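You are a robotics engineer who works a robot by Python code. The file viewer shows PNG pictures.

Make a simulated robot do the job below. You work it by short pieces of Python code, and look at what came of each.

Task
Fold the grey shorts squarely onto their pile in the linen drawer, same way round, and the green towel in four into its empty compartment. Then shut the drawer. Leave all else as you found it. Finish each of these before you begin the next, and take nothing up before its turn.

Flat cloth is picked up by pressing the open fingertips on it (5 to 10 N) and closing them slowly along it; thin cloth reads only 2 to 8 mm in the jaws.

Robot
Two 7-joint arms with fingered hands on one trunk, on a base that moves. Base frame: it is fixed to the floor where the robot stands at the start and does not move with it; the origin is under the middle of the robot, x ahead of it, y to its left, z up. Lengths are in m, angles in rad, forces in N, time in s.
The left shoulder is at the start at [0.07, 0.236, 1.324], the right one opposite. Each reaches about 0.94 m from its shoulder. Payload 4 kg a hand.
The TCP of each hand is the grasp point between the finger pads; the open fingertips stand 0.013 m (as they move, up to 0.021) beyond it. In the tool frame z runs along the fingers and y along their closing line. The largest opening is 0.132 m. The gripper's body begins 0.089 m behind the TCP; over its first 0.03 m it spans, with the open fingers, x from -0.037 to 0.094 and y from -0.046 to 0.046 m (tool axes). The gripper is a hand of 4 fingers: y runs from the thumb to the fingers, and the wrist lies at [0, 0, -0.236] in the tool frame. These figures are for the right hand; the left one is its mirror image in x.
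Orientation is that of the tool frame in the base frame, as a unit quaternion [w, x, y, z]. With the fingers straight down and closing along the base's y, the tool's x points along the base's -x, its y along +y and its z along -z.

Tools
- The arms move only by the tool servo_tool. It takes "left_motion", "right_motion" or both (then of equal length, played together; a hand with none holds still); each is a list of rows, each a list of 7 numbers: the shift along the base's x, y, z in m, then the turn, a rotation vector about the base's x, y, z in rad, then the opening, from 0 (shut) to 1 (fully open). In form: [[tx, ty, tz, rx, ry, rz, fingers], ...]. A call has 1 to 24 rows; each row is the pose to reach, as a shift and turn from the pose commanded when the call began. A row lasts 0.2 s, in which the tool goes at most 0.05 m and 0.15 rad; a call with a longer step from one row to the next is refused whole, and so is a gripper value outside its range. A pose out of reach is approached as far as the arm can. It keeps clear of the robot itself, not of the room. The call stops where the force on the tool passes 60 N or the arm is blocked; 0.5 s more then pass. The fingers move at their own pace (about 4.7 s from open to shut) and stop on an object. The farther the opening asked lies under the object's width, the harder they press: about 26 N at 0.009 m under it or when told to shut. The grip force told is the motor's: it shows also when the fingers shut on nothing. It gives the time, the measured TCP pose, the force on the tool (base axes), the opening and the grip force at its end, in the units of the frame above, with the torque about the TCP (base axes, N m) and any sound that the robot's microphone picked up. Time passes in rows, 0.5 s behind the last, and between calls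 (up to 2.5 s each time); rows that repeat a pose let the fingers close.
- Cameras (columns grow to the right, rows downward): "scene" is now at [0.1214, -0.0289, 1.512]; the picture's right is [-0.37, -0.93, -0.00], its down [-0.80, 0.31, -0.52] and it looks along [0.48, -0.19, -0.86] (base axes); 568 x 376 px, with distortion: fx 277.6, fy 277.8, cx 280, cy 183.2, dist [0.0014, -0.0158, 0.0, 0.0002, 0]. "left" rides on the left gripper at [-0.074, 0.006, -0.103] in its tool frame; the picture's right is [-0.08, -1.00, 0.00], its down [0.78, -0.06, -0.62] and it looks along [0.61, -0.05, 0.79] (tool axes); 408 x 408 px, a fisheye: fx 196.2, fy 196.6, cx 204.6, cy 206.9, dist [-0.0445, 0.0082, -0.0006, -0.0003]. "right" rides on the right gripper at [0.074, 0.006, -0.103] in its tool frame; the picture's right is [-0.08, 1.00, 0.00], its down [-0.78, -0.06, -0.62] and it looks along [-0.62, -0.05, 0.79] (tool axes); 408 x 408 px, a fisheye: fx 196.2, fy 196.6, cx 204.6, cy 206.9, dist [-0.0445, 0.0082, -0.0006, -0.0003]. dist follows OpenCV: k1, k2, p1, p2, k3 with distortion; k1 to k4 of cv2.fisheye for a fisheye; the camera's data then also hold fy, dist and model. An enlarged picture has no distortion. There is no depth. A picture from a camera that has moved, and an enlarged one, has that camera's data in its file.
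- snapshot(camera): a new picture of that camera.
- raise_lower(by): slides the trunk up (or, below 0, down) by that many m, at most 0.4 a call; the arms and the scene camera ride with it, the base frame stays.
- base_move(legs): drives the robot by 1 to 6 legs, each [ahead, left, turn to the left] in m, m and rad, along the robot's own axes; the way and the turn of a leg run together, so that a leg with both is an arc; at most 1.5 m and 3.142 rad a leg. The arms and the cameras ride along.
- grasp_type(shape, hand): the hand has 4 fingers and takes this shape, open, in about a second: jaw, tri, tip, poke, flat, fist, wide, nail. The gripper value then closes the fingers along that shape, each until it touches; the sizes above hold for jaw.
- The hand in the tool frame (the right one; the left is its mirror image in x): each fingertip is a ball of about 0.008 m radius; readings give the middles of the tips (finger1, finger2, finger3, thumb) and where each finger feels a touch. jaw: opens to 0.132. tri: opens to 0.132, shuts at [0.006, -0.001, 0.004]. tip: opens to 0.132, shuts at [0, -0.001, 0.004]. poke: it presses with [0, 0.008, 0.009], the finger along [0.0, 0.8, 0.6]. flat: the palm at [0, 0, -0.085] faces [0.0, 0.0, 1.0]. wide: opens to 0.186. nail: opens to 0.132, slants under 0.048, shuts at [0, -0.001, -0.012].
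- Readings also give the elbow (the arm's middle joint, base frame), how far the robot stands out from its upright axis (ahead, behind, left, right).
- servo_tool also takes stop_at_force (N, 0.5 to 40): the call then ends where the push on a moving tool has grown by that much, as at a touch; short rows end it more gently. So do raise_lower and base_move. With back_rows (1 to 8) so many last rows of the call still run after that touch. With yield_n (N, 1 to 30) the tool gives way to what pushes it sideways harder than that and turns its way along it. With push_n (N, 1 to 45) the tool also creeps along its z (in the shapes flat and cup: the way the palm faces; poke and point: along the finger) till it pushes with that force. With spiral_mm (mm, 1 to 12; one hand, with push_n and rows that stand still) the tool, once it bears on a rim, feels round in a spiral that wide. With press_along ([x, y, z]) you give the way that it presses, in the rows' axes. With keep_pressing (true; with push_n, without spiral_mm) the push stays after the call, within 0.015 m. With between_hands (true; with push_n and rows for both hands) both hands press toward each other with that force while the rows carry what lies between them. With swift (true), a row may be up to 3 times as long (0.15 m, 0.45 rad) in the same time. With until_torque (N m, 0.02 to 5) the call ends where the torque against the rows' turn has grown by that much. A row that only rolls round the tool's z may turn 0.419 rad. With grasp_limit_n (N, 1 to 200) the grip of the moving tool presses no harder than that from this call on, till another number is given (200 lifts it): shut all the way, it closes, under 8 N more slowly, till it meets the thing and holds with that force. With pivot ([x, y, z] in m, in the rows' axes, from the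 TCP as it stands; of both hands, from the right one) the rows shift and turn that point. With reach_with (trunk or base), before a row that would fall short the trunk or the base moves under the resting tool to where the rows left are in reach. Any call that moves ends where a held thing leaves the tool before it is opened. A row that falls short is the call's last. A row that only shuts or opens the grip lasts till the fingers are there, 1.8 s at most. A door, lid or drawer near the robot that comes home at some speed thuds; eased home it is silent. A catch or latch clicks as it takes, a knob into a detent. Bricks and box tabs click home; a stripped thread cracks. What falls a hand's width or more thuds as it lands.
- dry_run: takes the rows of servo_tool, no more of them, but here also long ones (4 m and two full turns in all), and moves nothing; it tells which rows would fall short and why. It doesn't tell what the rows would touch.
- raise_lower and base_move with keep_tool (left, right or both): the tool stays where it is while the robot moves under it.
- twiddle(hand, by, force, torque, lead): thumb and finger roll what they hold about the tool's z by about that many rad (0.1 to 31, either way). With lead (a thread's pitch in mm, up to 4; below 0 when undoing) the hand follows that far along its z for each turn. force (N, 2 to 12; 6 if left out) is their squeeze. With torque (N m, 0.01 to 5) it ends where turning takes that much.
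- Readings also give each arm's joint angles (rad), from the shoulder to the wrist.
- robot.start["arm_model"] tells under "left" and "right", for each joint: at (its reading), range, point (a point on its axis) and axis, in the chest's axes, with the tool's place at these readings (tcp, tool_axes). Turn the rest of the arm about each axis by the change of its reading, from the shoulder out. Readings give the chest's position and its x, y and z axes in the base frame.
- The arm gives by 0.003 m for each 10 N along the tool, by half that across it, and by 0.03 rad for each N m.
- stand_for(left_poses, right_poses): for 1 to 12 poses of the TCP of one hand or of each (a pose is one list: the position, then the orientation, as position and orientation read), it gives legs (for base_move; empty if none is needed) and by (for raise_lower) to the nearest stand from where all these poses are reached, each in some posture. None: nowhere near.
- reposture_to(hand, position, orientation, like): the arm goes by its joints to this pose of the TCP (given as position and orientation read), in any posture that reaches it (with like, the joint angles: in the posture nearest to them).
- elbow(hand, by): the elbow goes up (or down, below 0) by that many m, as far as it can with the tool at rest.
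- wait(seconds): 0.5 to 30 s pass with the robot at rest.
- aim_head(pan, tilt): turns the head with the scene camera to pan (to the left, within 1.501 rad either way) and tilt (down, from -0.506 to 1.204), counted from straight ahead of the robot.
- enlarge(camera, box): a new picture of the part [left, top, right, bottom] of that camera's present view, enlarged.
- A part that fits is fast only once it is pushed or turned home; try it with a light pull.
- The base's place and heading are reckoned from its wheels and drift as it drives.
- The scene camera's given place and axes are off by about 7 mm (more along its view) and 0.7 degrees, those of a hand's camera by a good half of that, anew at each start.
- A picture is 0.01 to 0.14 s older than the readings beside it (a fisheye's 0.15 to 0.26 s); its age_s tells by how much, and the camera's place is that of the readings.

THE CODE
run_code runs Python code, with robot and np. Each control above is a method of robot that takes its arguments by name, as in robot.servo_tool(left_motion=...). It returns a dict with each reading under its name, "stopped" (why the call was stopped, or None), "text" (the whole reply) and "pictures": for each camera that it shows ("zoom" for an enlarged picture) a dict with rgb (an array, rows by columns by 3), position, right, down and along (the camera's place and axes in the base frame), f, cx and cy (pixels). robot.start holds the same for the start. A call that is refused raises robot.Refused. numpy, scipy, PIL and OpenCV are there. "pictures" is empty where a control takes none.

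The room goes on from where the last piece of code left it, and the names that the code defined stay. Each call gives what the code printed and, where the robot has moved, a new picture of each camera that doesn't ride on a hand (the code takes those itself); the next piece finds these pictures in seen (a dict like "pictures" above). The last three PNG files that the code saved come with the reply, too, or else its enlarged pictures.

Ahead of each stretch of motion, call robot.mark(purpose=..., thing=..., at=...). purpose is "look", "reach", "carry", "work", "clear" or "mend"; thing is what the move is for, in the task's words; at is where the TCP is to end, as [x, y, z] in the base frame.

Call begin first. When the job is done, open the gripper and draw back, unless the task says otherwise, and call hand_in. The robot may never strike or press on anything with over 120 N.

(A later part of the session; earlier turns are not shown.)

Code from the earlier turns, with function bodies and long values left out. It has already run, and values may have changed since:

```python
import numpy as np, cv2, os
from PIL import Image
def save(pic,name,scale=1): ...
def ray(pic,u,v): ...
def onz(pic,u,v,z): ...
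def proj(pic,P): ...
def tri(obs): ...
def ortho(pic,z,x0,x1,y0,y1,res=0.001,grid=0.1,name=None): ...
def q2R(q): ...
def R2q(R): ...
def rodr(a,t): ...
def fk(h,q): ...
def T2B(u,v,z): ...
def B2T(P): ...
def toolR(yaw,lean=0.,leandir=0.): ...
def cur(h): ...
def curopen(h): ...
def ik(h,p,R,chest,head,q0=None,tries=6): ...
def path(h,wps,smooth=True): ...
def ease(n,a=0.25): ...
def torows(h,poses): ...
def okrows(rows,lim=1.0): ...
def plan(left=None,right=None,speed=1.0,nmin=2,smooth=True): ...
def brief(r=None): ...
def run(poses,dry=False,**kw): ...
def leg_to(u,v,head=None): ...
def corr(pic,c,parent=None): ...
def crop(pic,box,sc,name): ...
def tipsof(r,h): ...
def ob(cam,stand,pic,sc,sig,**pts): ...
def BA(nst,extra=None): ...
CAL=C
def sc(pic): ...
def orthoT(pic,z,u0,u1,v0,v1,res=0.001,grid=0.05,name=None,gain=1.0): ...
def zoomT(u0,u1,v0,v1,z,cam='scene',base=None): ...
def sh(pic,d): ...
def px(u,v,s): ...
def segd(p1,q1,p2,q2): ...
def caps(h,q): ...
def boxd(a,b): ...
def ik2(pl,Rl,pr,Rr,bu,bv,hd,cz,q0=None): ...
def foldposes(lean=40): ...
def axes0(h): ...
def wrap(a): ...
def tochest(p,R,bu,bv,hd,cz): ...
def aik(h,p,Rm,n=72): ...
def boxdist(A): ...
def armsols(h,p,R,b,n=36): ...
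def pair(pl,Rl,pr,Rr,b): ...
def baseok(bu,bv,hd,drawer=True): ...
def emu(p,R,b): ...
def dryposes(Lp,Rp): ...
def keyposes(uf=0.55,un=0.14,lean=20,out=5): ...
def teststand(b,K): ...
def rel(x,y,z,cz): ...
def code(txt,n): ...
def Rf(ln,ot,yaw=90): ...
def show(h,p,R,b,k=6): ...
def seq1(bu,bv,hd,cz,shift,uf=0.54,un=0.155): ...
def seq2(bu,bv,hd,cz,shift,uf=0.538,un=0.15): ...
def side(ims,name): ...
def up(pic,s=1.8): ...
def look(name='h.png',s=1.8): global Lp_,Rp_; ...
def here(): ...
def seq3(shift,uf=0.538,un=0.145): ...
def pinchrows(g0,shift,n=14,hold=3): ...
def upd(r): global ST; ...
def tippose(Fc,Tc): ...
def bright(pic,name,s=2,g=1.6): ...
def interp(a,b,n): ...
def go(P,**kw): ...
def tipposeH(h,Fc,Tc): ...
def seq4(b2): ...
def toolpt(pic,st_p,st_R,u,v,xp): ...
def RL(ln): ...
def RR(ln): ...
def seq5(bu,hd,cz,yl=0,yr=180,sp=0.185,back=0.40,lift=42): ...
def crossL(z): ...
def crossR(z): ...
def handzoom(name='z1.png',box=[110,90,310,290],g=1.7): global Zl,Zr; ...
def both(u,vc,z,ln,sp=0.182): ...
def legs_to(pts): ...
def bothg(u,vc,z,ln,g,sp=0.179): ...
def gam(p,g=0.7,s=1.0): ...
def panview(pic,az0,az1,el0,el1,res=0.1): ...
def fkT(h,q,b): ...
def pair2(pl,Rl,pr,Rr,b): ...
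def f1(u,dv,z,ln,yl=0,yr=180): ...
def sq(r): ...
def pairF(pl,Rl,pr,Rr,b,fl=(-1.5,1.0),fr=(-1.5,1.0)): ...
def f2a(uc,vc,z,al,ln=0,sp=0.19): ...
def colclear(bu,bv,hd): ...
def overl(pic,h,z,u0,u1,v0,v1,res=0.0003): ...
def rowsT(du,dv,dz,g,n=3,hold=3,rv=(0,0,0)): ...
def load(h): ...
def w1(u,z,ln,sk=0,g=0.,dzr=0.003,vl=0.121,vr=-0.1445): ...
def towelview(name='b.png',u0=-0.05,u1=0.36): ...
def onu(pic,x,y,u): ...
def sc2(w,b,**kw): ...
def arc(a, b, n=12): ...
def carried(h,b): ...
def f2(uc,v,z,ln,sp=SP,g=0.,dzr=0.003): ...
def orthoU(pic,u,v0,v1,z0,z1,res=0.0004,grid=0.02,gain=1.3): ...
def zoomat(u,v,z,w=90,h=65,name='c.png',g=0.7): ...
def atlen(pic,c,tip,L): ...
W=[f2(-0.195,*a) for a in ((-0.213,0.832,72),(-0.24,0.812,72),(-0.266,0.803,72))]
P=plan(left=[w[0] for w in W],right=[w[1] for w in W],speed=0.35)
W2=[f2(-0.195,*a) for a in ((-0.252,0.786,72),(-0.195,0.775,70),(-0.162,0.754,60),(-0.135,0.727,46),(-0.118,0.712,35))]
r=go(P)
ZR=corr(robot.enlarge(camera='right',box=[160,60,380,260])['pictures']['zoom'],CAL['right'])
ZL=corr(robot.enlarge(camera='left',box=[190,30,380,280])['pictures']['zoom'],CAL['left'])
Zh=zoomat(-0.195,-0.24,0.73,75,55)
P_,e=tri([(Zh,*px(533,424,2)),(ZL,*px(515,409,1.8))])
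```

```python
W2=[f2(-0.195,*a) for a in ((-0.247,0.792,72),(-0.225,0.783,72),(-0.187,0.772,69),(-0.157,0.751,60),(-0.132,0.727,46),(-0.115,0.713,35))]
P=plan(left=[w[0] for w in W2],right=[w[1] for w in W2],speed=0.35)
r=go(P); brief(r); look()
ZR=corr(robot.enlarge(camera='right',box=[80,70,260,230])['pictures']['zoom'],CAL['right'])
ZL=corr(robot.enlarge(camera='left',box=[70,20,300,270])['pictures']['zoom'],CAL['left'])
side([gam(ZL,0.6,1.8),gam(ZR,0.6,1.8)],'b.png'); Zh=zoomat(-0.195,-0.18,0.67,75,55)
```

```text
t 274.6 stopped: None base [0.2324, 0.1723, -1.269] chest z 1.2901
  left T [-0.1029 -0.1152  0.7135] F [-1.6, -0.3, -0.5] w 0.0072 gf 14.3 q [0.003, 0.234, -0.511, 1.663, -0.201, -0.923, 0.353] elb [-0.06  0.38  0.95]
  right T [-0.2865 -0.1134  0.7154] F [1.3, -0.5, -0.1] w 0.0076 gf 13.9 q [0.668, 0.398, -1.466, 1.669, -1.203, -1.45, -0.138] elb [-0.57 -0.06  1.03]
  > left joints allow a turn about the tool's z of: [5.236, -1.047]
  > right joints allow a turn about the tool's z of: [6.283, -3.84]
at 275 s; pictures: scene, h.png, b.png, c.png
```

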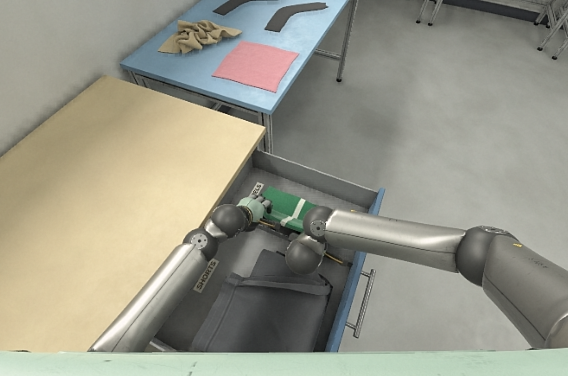

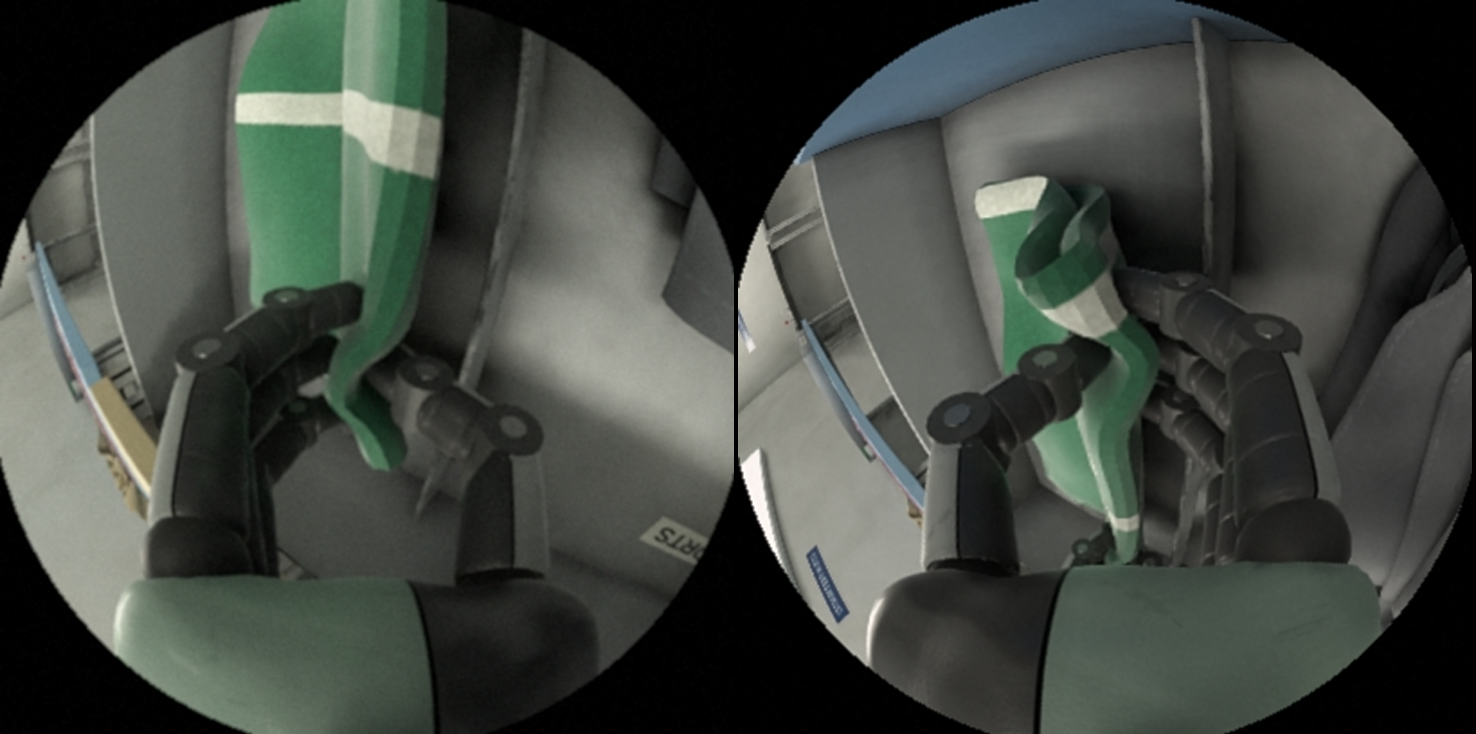

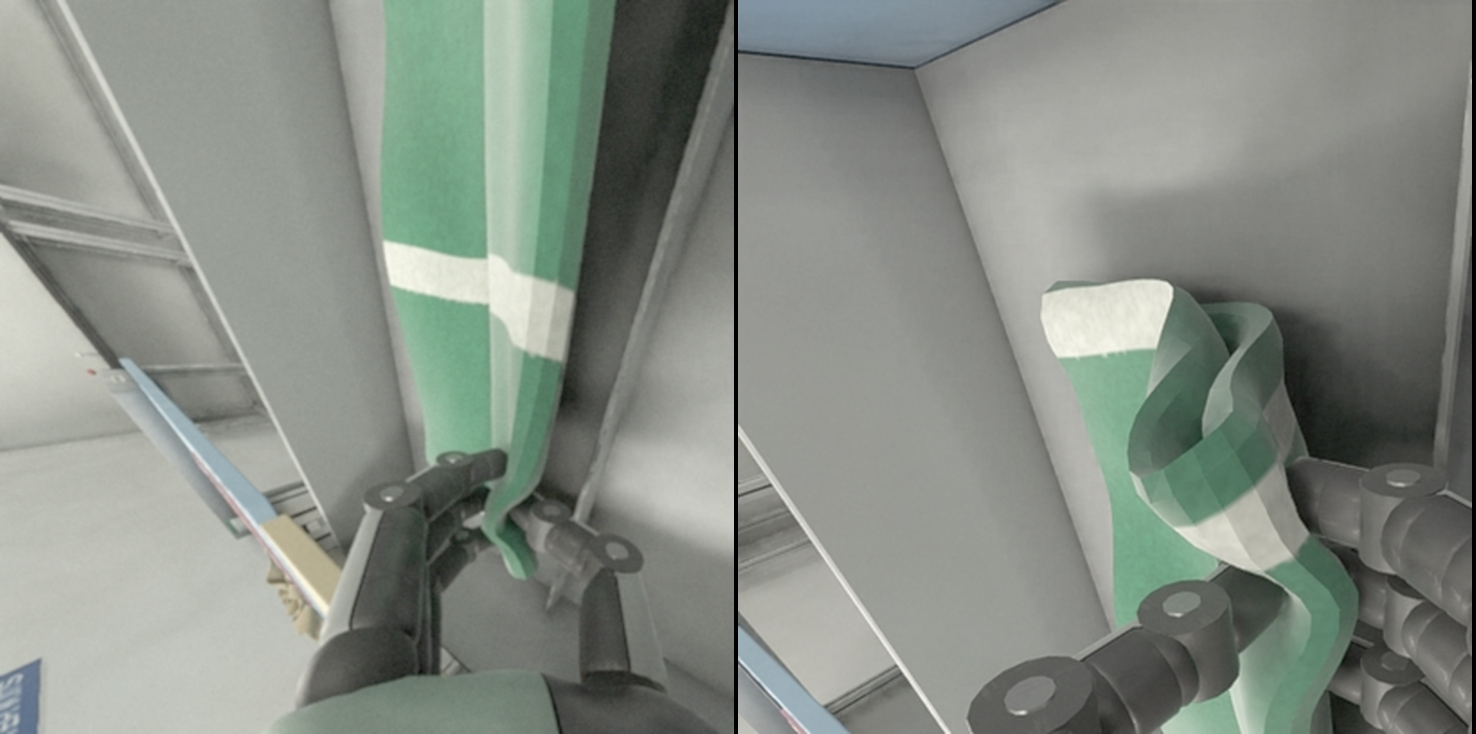

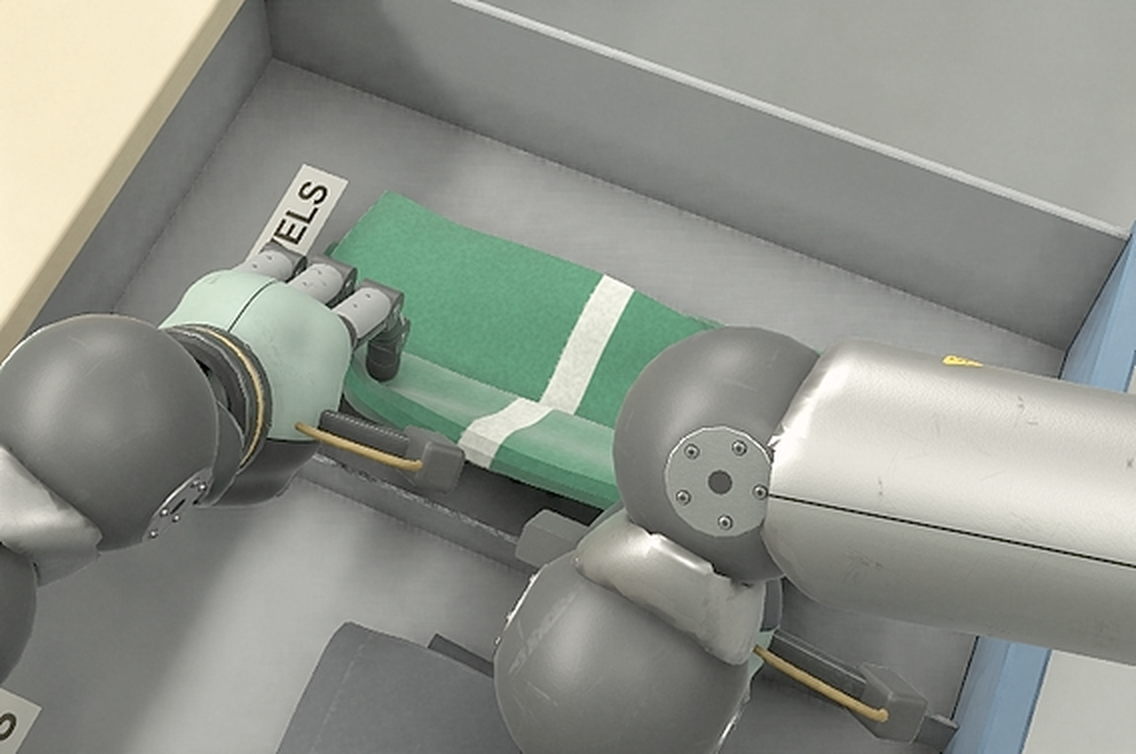

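```python
Zq=zoomT(-0.40,0.0,-0.32,-0.08,0.665)
orthoT(Zq,0.665,-0.42,0.03,-0.32,-0.06,0.0005,0.02,'a.png',gain=1.25)
Z2=zoomat(-0.07,-0.22,0.66,24,17,'c.png')
ZR2=corr(robot.enlarge(camera='right',box=[120,80,215,160])['pictures']['zoom'],CAL['right'])
ZL2=corr(robot.enlarge(camera='left',box=[110,120,230,250])['pictures']['zoom'],CAL['left'])
side([gam(ZL2,0.6,1.8),gam(ZR2,0.6,1.8)],'b.png')
```

```text
at 275 s; pictures: a.png, c.png, b.png
```

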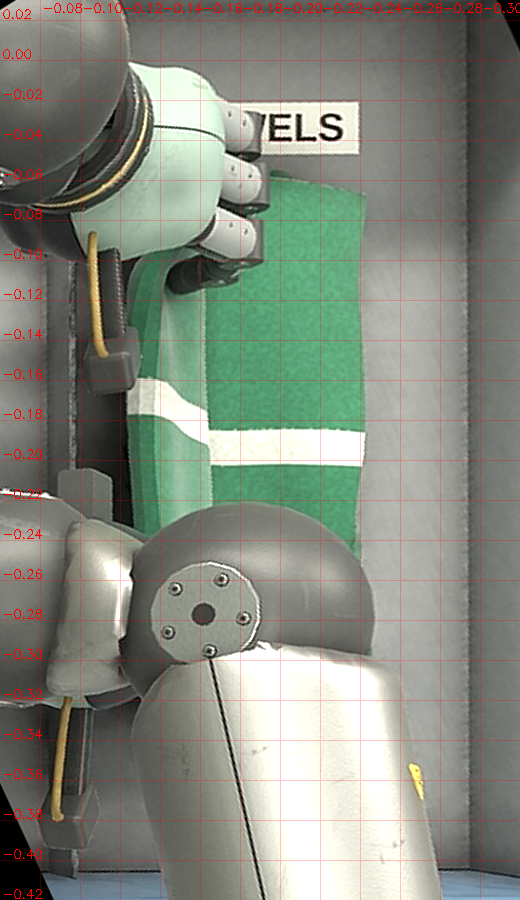

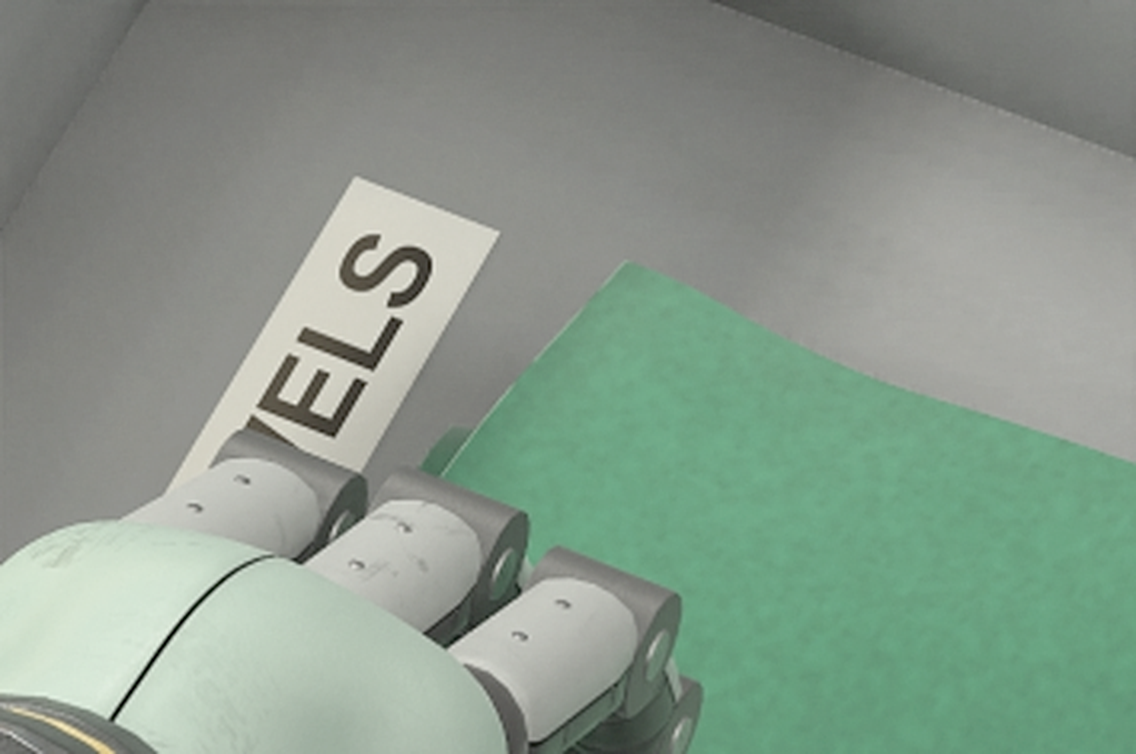

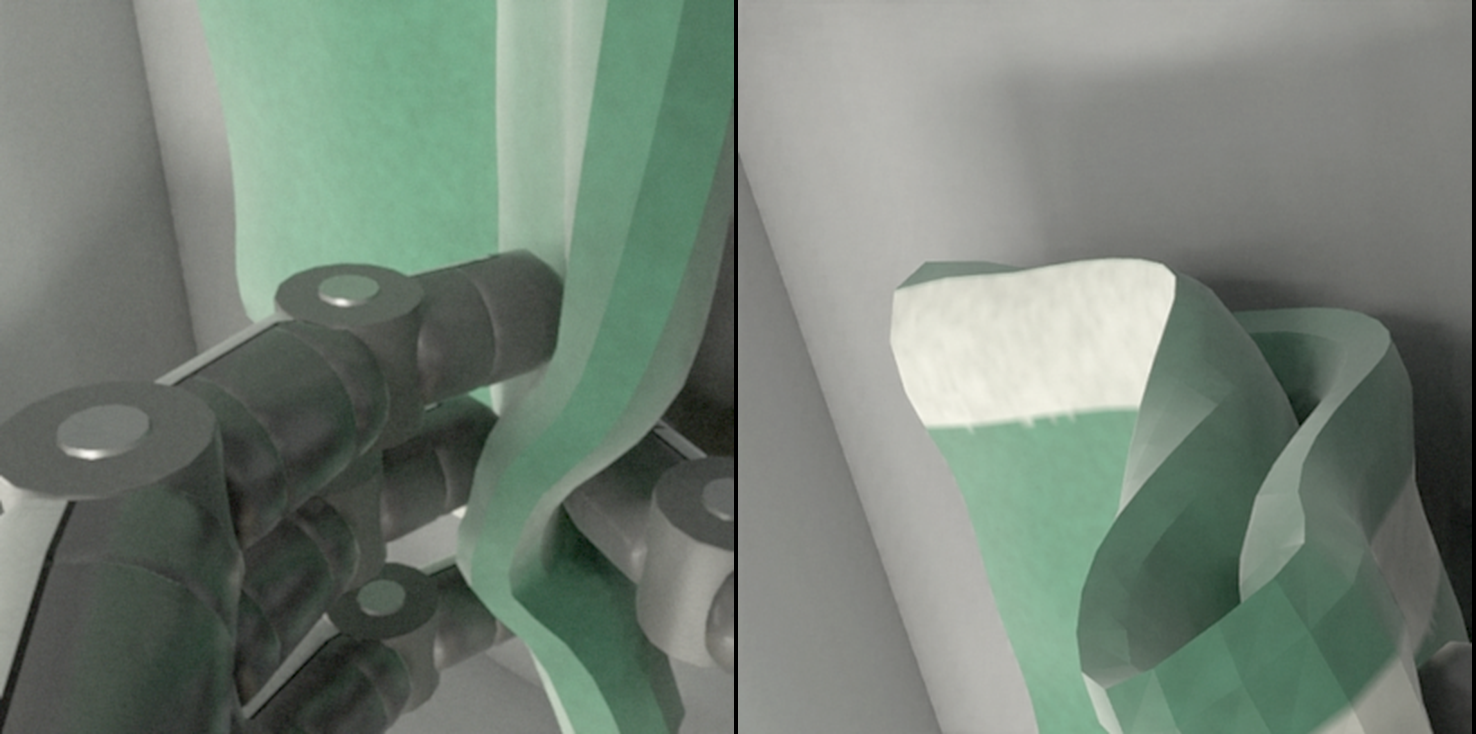

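```python
ZR3=corr(robot.enlarge(camera='right',box=[110,70,250,190])['pictures']['zoom'],CAL['right'])
side([orthoU(ZR3,-0.335,-0.31,-0.06,0.64,0.77,0.00025,0.02,1.6)],'a.png')
print(B2T(np.array(ZR3['position'])))
```

```text
[-0.3611 -0.0498  0.7992]
at 275 s; pictures: a.png
```

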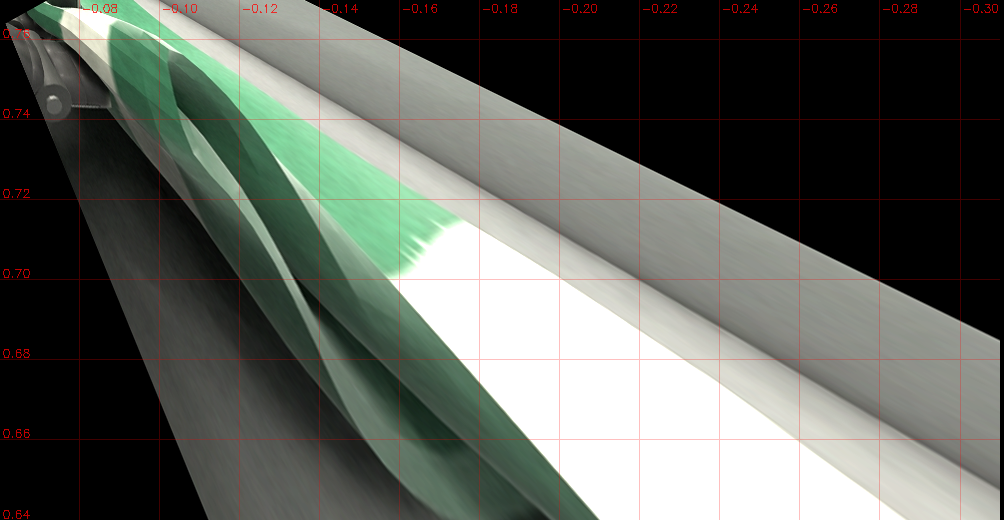

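```python
W=[f2(-0.195,*a) for a in ((-0.148,0.77,42),(-0.19,0.822,48),(-0.25,0.826,48),(-0.291,0.814,48))]
P=plan(left=[w[0] for w in W],right=[w[1] for w in W],speed=0.4)
r=go(P); brief(r); look()
ZR=corr(robot.enlarge(camera='right',box=[170,60,370,240])['pictures']['zoom'],CAL['right'])
ZL=corr(robot.enlarge(camera='left',box=[190,20,360,270])['pictures']['zoom'],CAL['left'])
side([gam(ZL,0.6,1.8),gam(ZR,0.6,1.8)],'b.png'); Zh=zoomat(-0.195,-0.25,0.75)
```

```text
t 278.7 stopped: None base [0.2324, 0.1723, -1.269] chest z 1.2902
  left T [-0.1043 -0.2903  0.8131] F [-0.9, 0.2, -1.0] w 0.0072 gf 14.1 q [0.346, 0.051, -0.527, 1.391, -0.155, -0.822, 0.309] elb [-0.07  0.25  0.97]
  right T [-0.2866 -0.292   0.8171] F [0.9, -0.2, 0.2] w 0.0065 gf 13.9 q [0.984, 0.536, -1.532, 1.644, -0.983, -1.34, -0.394] elb [-0.59 -0.13  1.12]
  > left joints allow a turn about the tool's z of: [5.411, -0.524]
  > right joints allow a turn about the tool's z of: [6.283, -3.491]
at 279 s; pictures: scene, h.png, b.png, c.png
```

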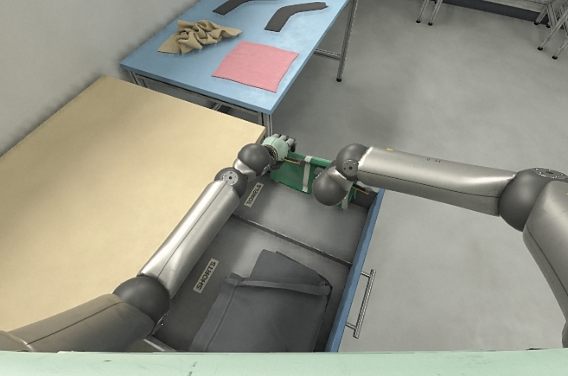

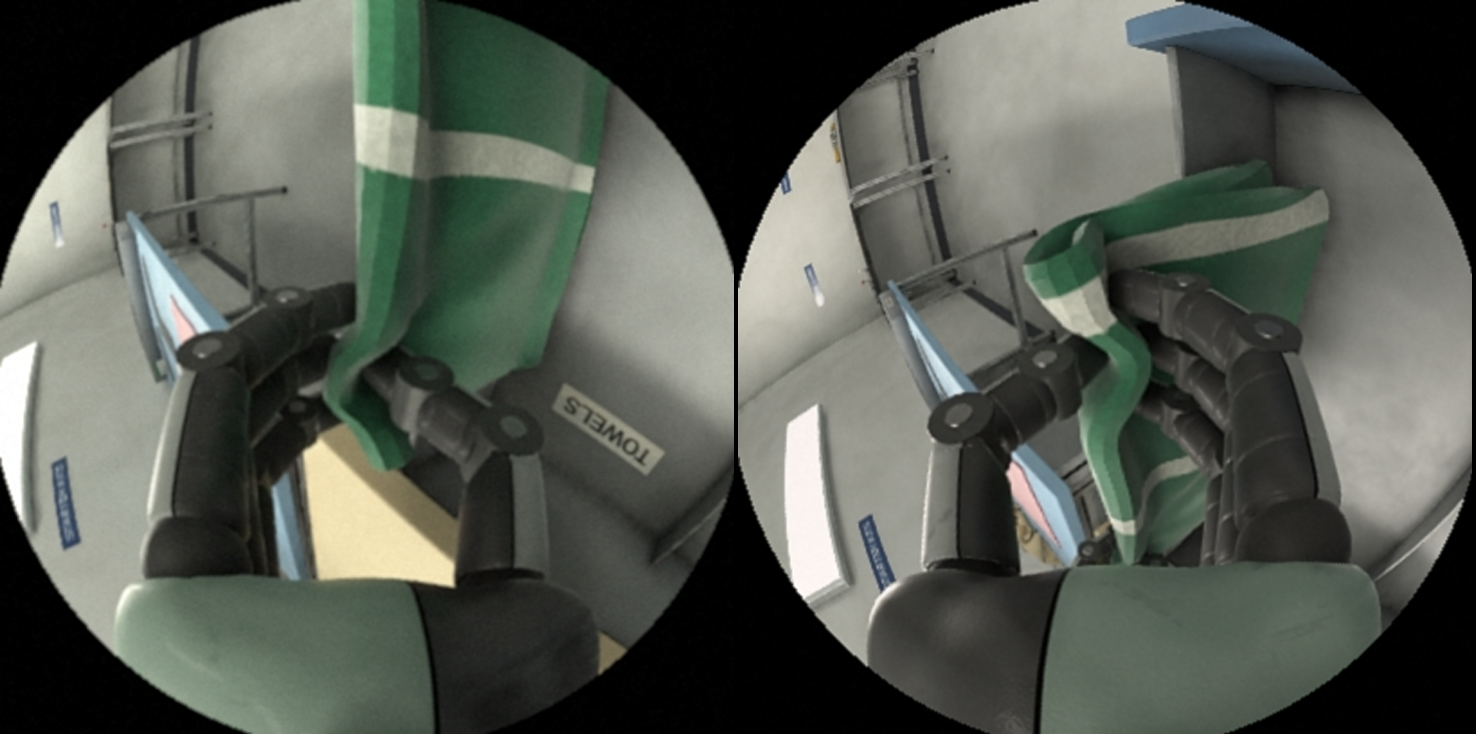

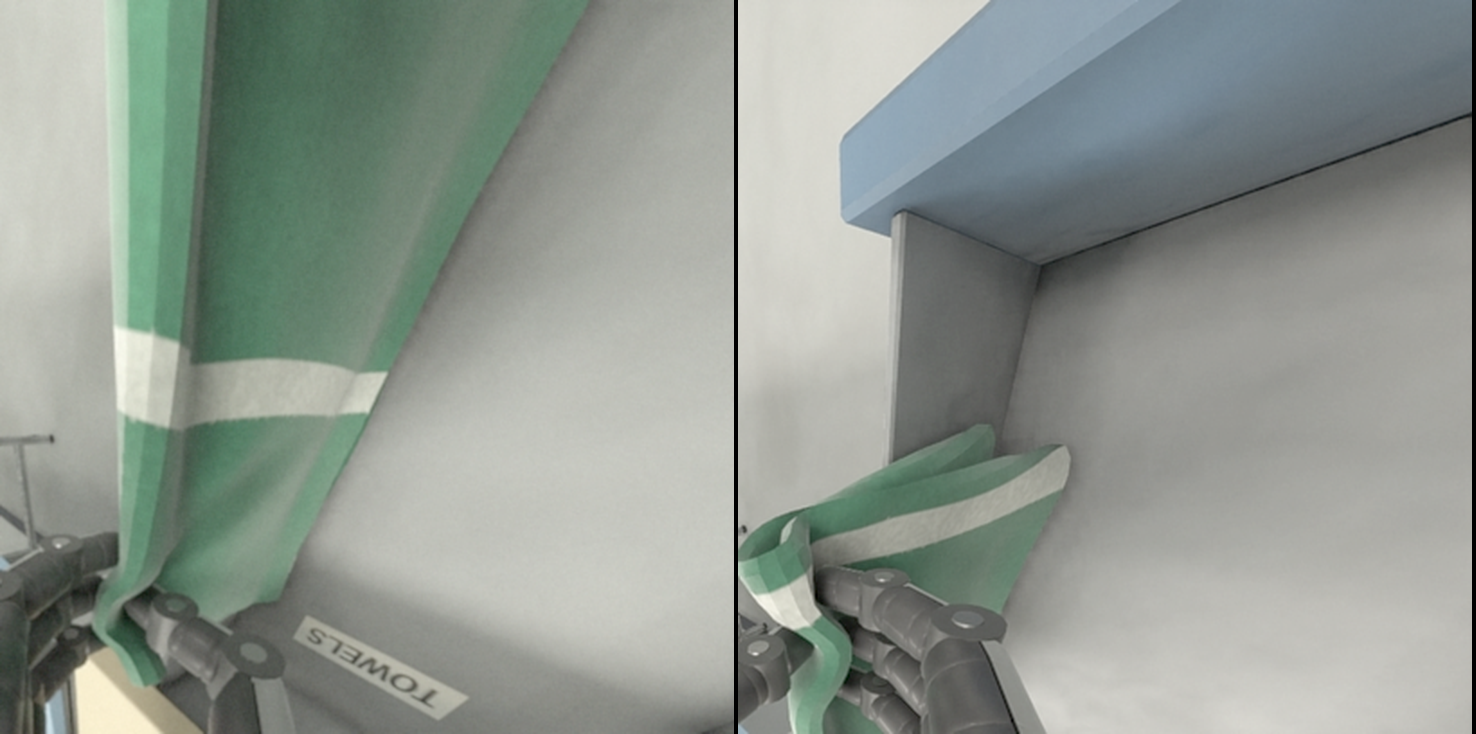

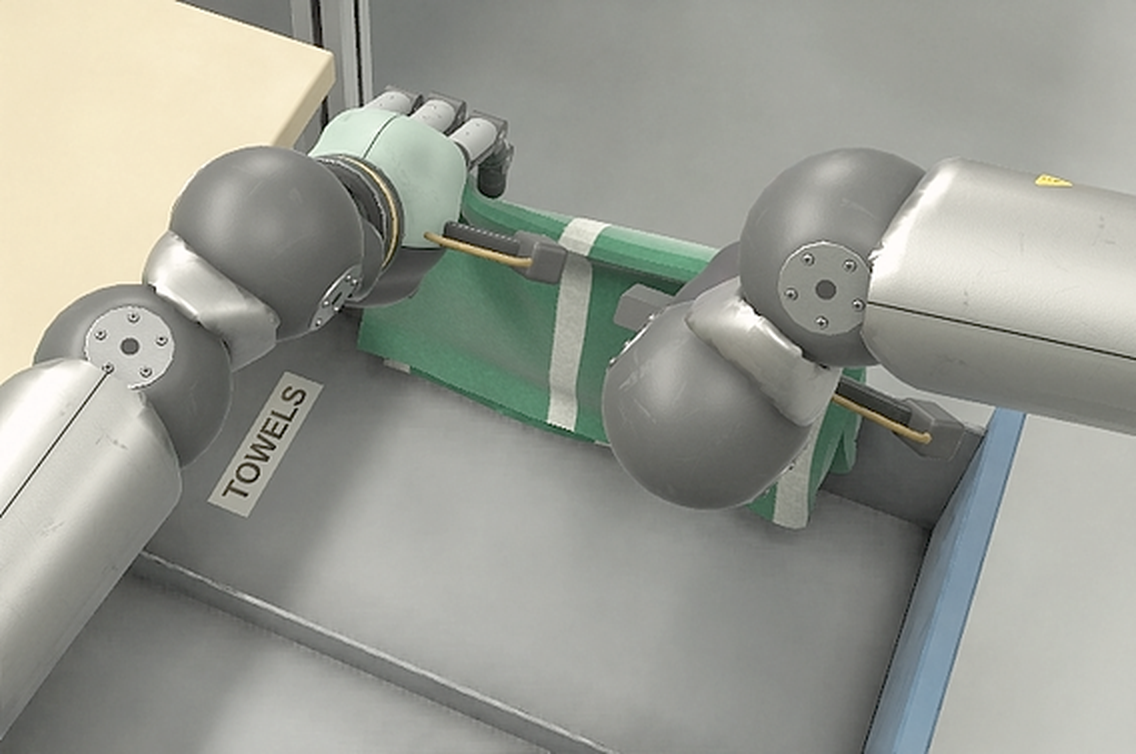

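```python
Zb=zoomat(-0.15,-0.265,0.68,32,21,'c.png')
ZLb=corr(robot.enlarge(camera='left',box=[270,60,350,230])['pictures']['zoom'],CAL['left']); Image.fromarray(gam(ZLb,0.6,2)).save('b.png')
for nm,obs in (('stripe low far',[(Zh,*px(549,423,2)),(ZL,*px(369,413,1.8))]),('stripe low near',[(Zh,*px(575,431,2)),(ZL,*px(388,373,1.8))]),
               ('crease far',[(Zh,*px(549,388,2)),(ZL,*px(338,414,1.8))]),('crease near',[(Zh,*px(575,396,2)),(ZL,*px(356,372,1.8))]),
               ('far corner',[(Zh,*px(358,347,2)),(ZL,*px(278,600,1.8))]),
               ('near corner',[(Zh,*px(792,527,2)),(ZR,*px(1068-738,465,1.8))])):
    P_,e=tri(obs); print(nm,B2T(P_),e)
```

```text
stripe low far [-0.1841 -0.2607  0.6821] [0.0008, 0.0008]
stripe low near [-0.1998 -0.2607  0.684 ] [0.0006, 0.0006]
crease far [-0.1816 -0.2651  0.7117] [0.002, 0.002]
crease near [-0.1968 -0.2646  0.7141] [0.0015, 0.0015]
far corner [-0.0611 -0.2623  0.678 ] [0.0036, 0.0036]
near corner [-0.3319 -0.2619  0.6675] [0.0, 0.0]
at 279 s; pictures: c.png, b.png
```

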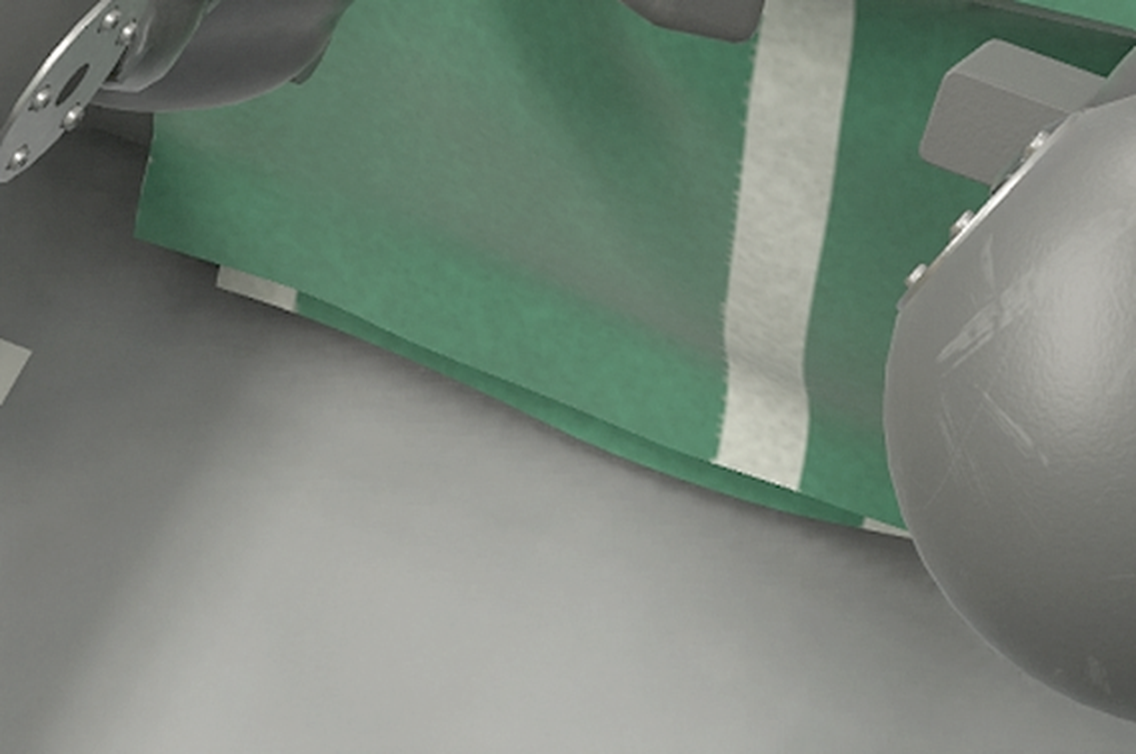

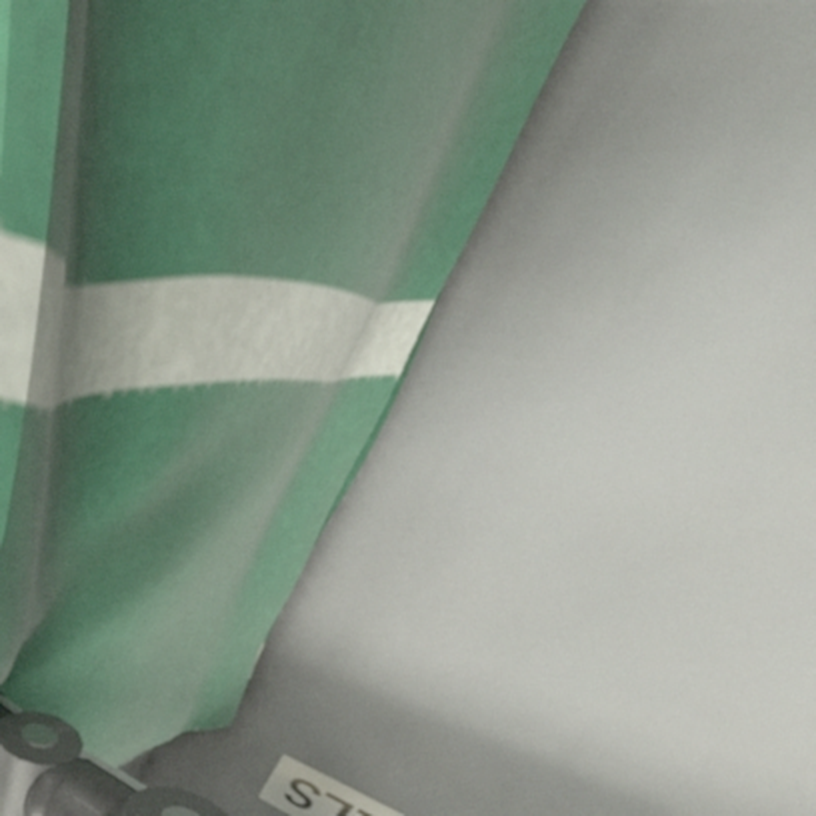

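```python
W=[f2(-0.195,*a) for a in ((-0.284,0.803,48),(-0.255,0.791,49),(-0.224,0.779,50))]
P=plan(left=[w[0] for w in W],right=[w[1] for w in W],speed=0.3)
r=go(P); brief(r); look()
ZR=corr(robot.enlarge(camera='right',box=[170,60,370,240])['pictures']['zoom'],CAL['right'])
ZL=corr(robot.enlarge(camera='left',box=[190,20,360,270])['pictures']['zoom'],CAL['left'])
side([gam(ZL,0.6,1.8),gam(ZR,0.6,1.8)],'b.png'); Zh=zoomat(-0.195,-0.24,0.71,60,42)
```

```text
t 281.3 stopped: None base [0.2324, 0.1723, -1.269] chest z 1.2896
  left T [-0.1028 -0.2249  0.7791] F [-1.5, -0.4, -0.6] w 0.0072 gf 14.3 q [0.173, 0.171, -0.567, 1.546, -0.094, -0.728, 0.311] elb [-0.06  0.32  0.95]
  right T [-0.2861 -0.2233  0.7821] F [1.6, -0.6, 0.0] w 0.0065 gf 13.8 q [0.88, 0.485, -1.602, 1.695, -0.929, -1.513, -0.335] elb [-0.58 -0.11  1.08]
  > left joints allow a turn about the tool's z of: [5.236, -0.873]
  > right joints allow a turn about the tool's z of: [6.283, -3.84]
at 282 s; pictures: scene, h.png, b.png, c.png
```

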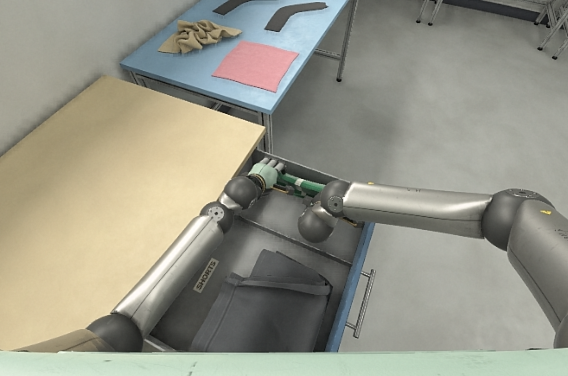

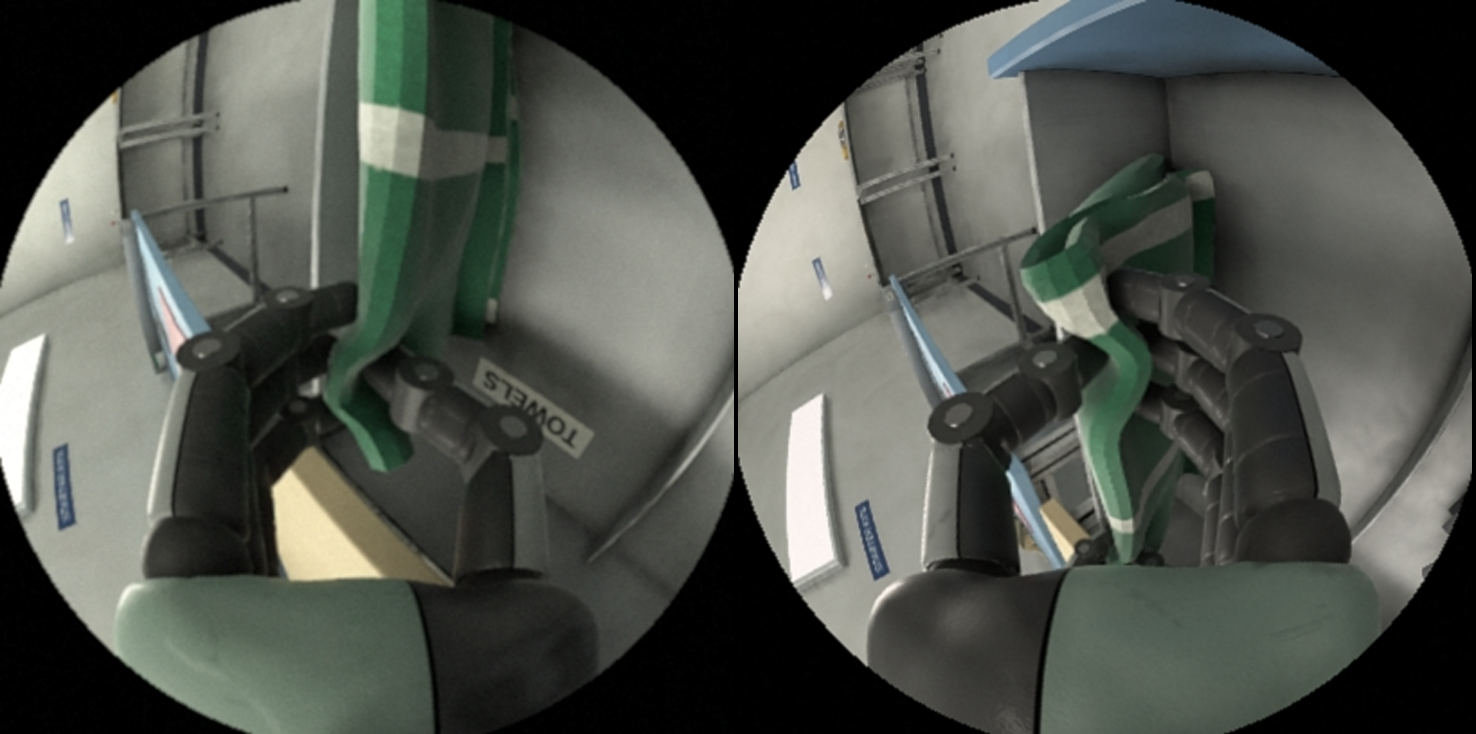

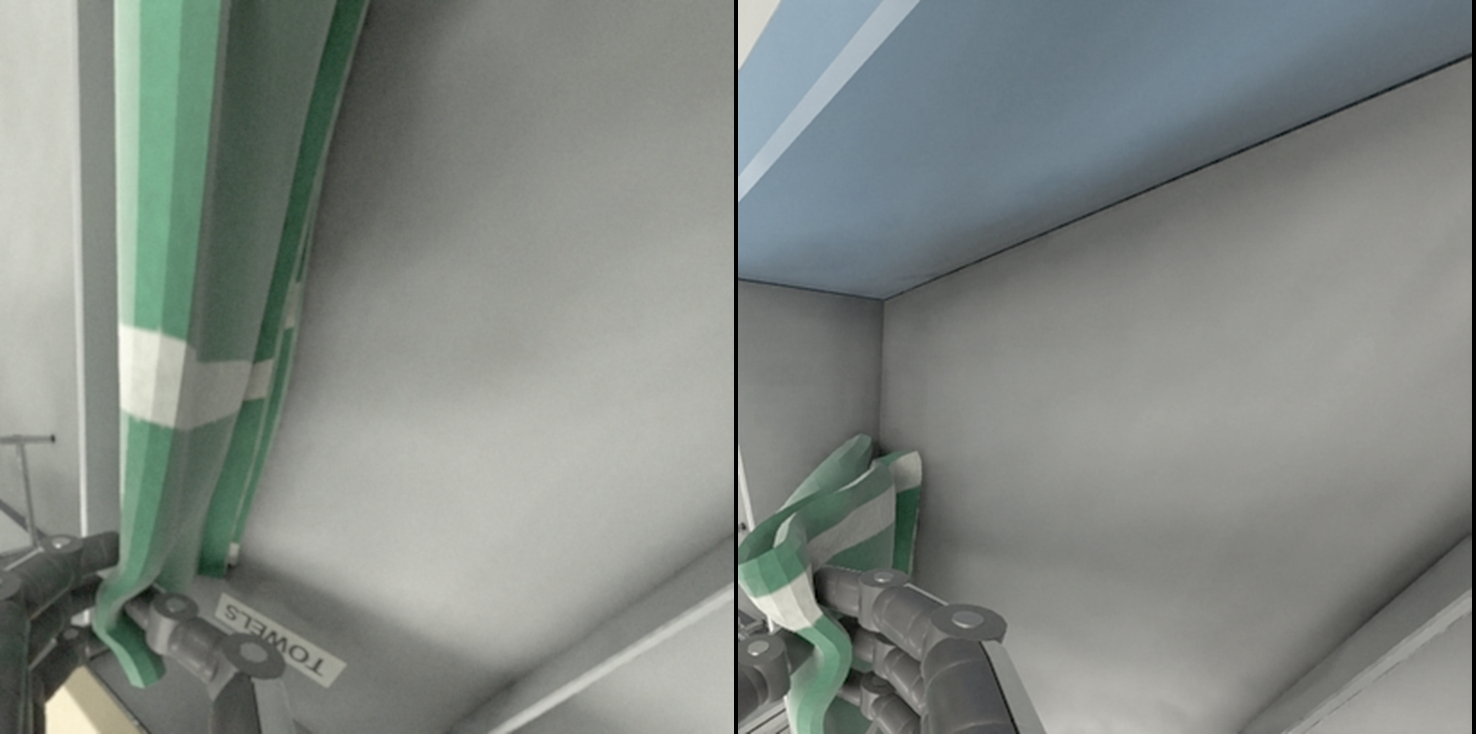

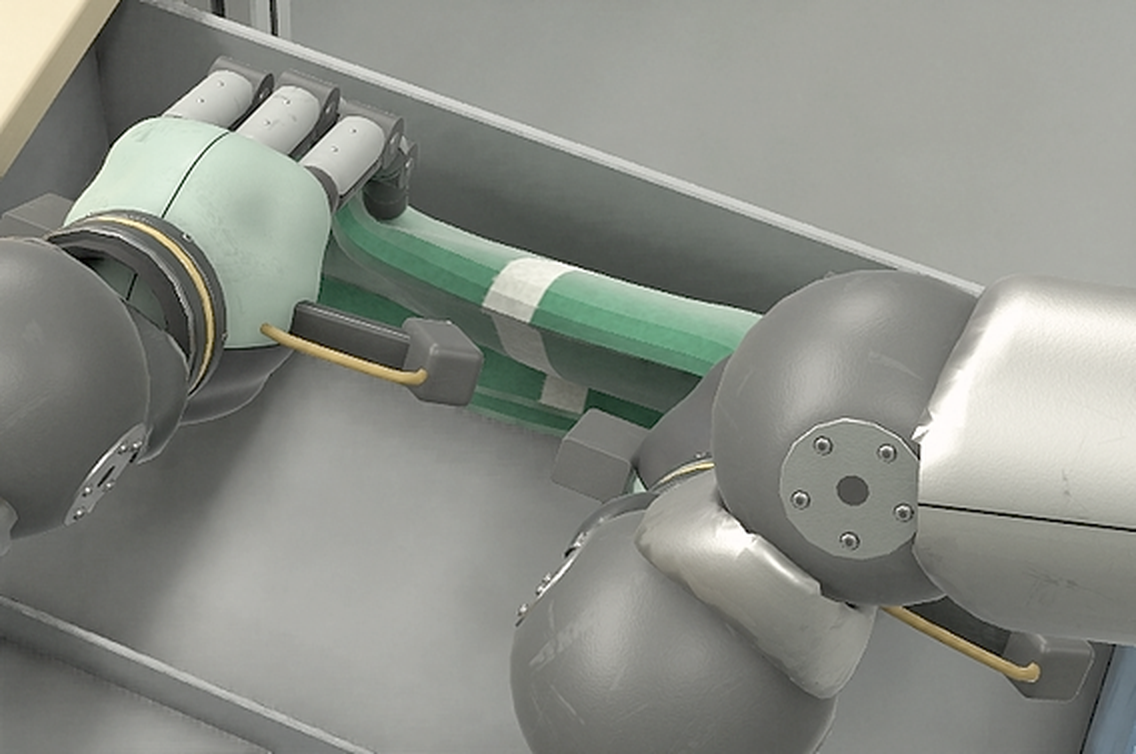

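```python
P_,e=tri([(Zh,*px(541,403,2)),(ZL,*px(266,399,1.8))]); print('outer tip',B2T(P_),e, B2T(onz(ZL,*px(266,399,1.8),0.662)),B2T(onz(ZL,*px(293,328,1.8),0.657)),B2T(onz(ZL,*px(226,576,1.8),0.66)),B2T(onz(ZR,*px(920-738,455,1.8),0.657)))
W=[f2(-0.195,*a) for a in ((-0.208,0.786,50),(-0.188,0.781,51),(-0.172,0.769,51))]
P=plan(left=[w[0] for w in W],right=[w[1] for w in W],speed=0.25)
r=go(P); brief(r); look()
ZR=corr(robot.enlarge(camera='right',box=[130,60,310,220])['pictures']['zoom'],CAL['right'])
ZL=corr(robot.enlarge(camera='left',box=[150,20,320,240])['pictures']['zoom'],CAL['left'])
side([gam(ZL,0.6,1.8),gam(ZR,0.6,1.8)],'b.png'); Zh=zoomat(-0.195,-0.22,0.71,60,42)
```

```text
outer tip [-0.1855 -0.2356  0.6908] [0.0022, 0.0022] [-0.1851 -0.2489  0.662 ] [-0.2152 -0.2486  0.657 ] [-0.0705 -0.2384  0.66  ] [-0.3378 -0.2683  0.657 ]
t 283.3 stopped: None base [0.2325, 0.1723, -1.269] chest z 1.2896
  left T [-0.1036 -0.1721  0.7692] F [-1.3, -0.5, -0.7] w 0.0072 gf 13.4 q [0.038, 0.253, -0.579, 1.679, -0.037, -0.693, 0.29] elb [-0.06  0.37  0.95]
  right T [-0.2862 -0.1724  0.7723] F [1.0, -0.8, 0.0] w 0.0065 gf 14.2 q [0.763, 0.452, -1.569, 1.738, -0.93, -1.662, -0.333] elb [-0.58 -0.08  1.05]
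  > left joints allow a turn about the tool's z of: [5.061, -1.222]
  > right joints allow a turn about the tool's z of: [5.061, -2.967]
at 283 s; pictures: scene, h.png, b.png, c.png
```

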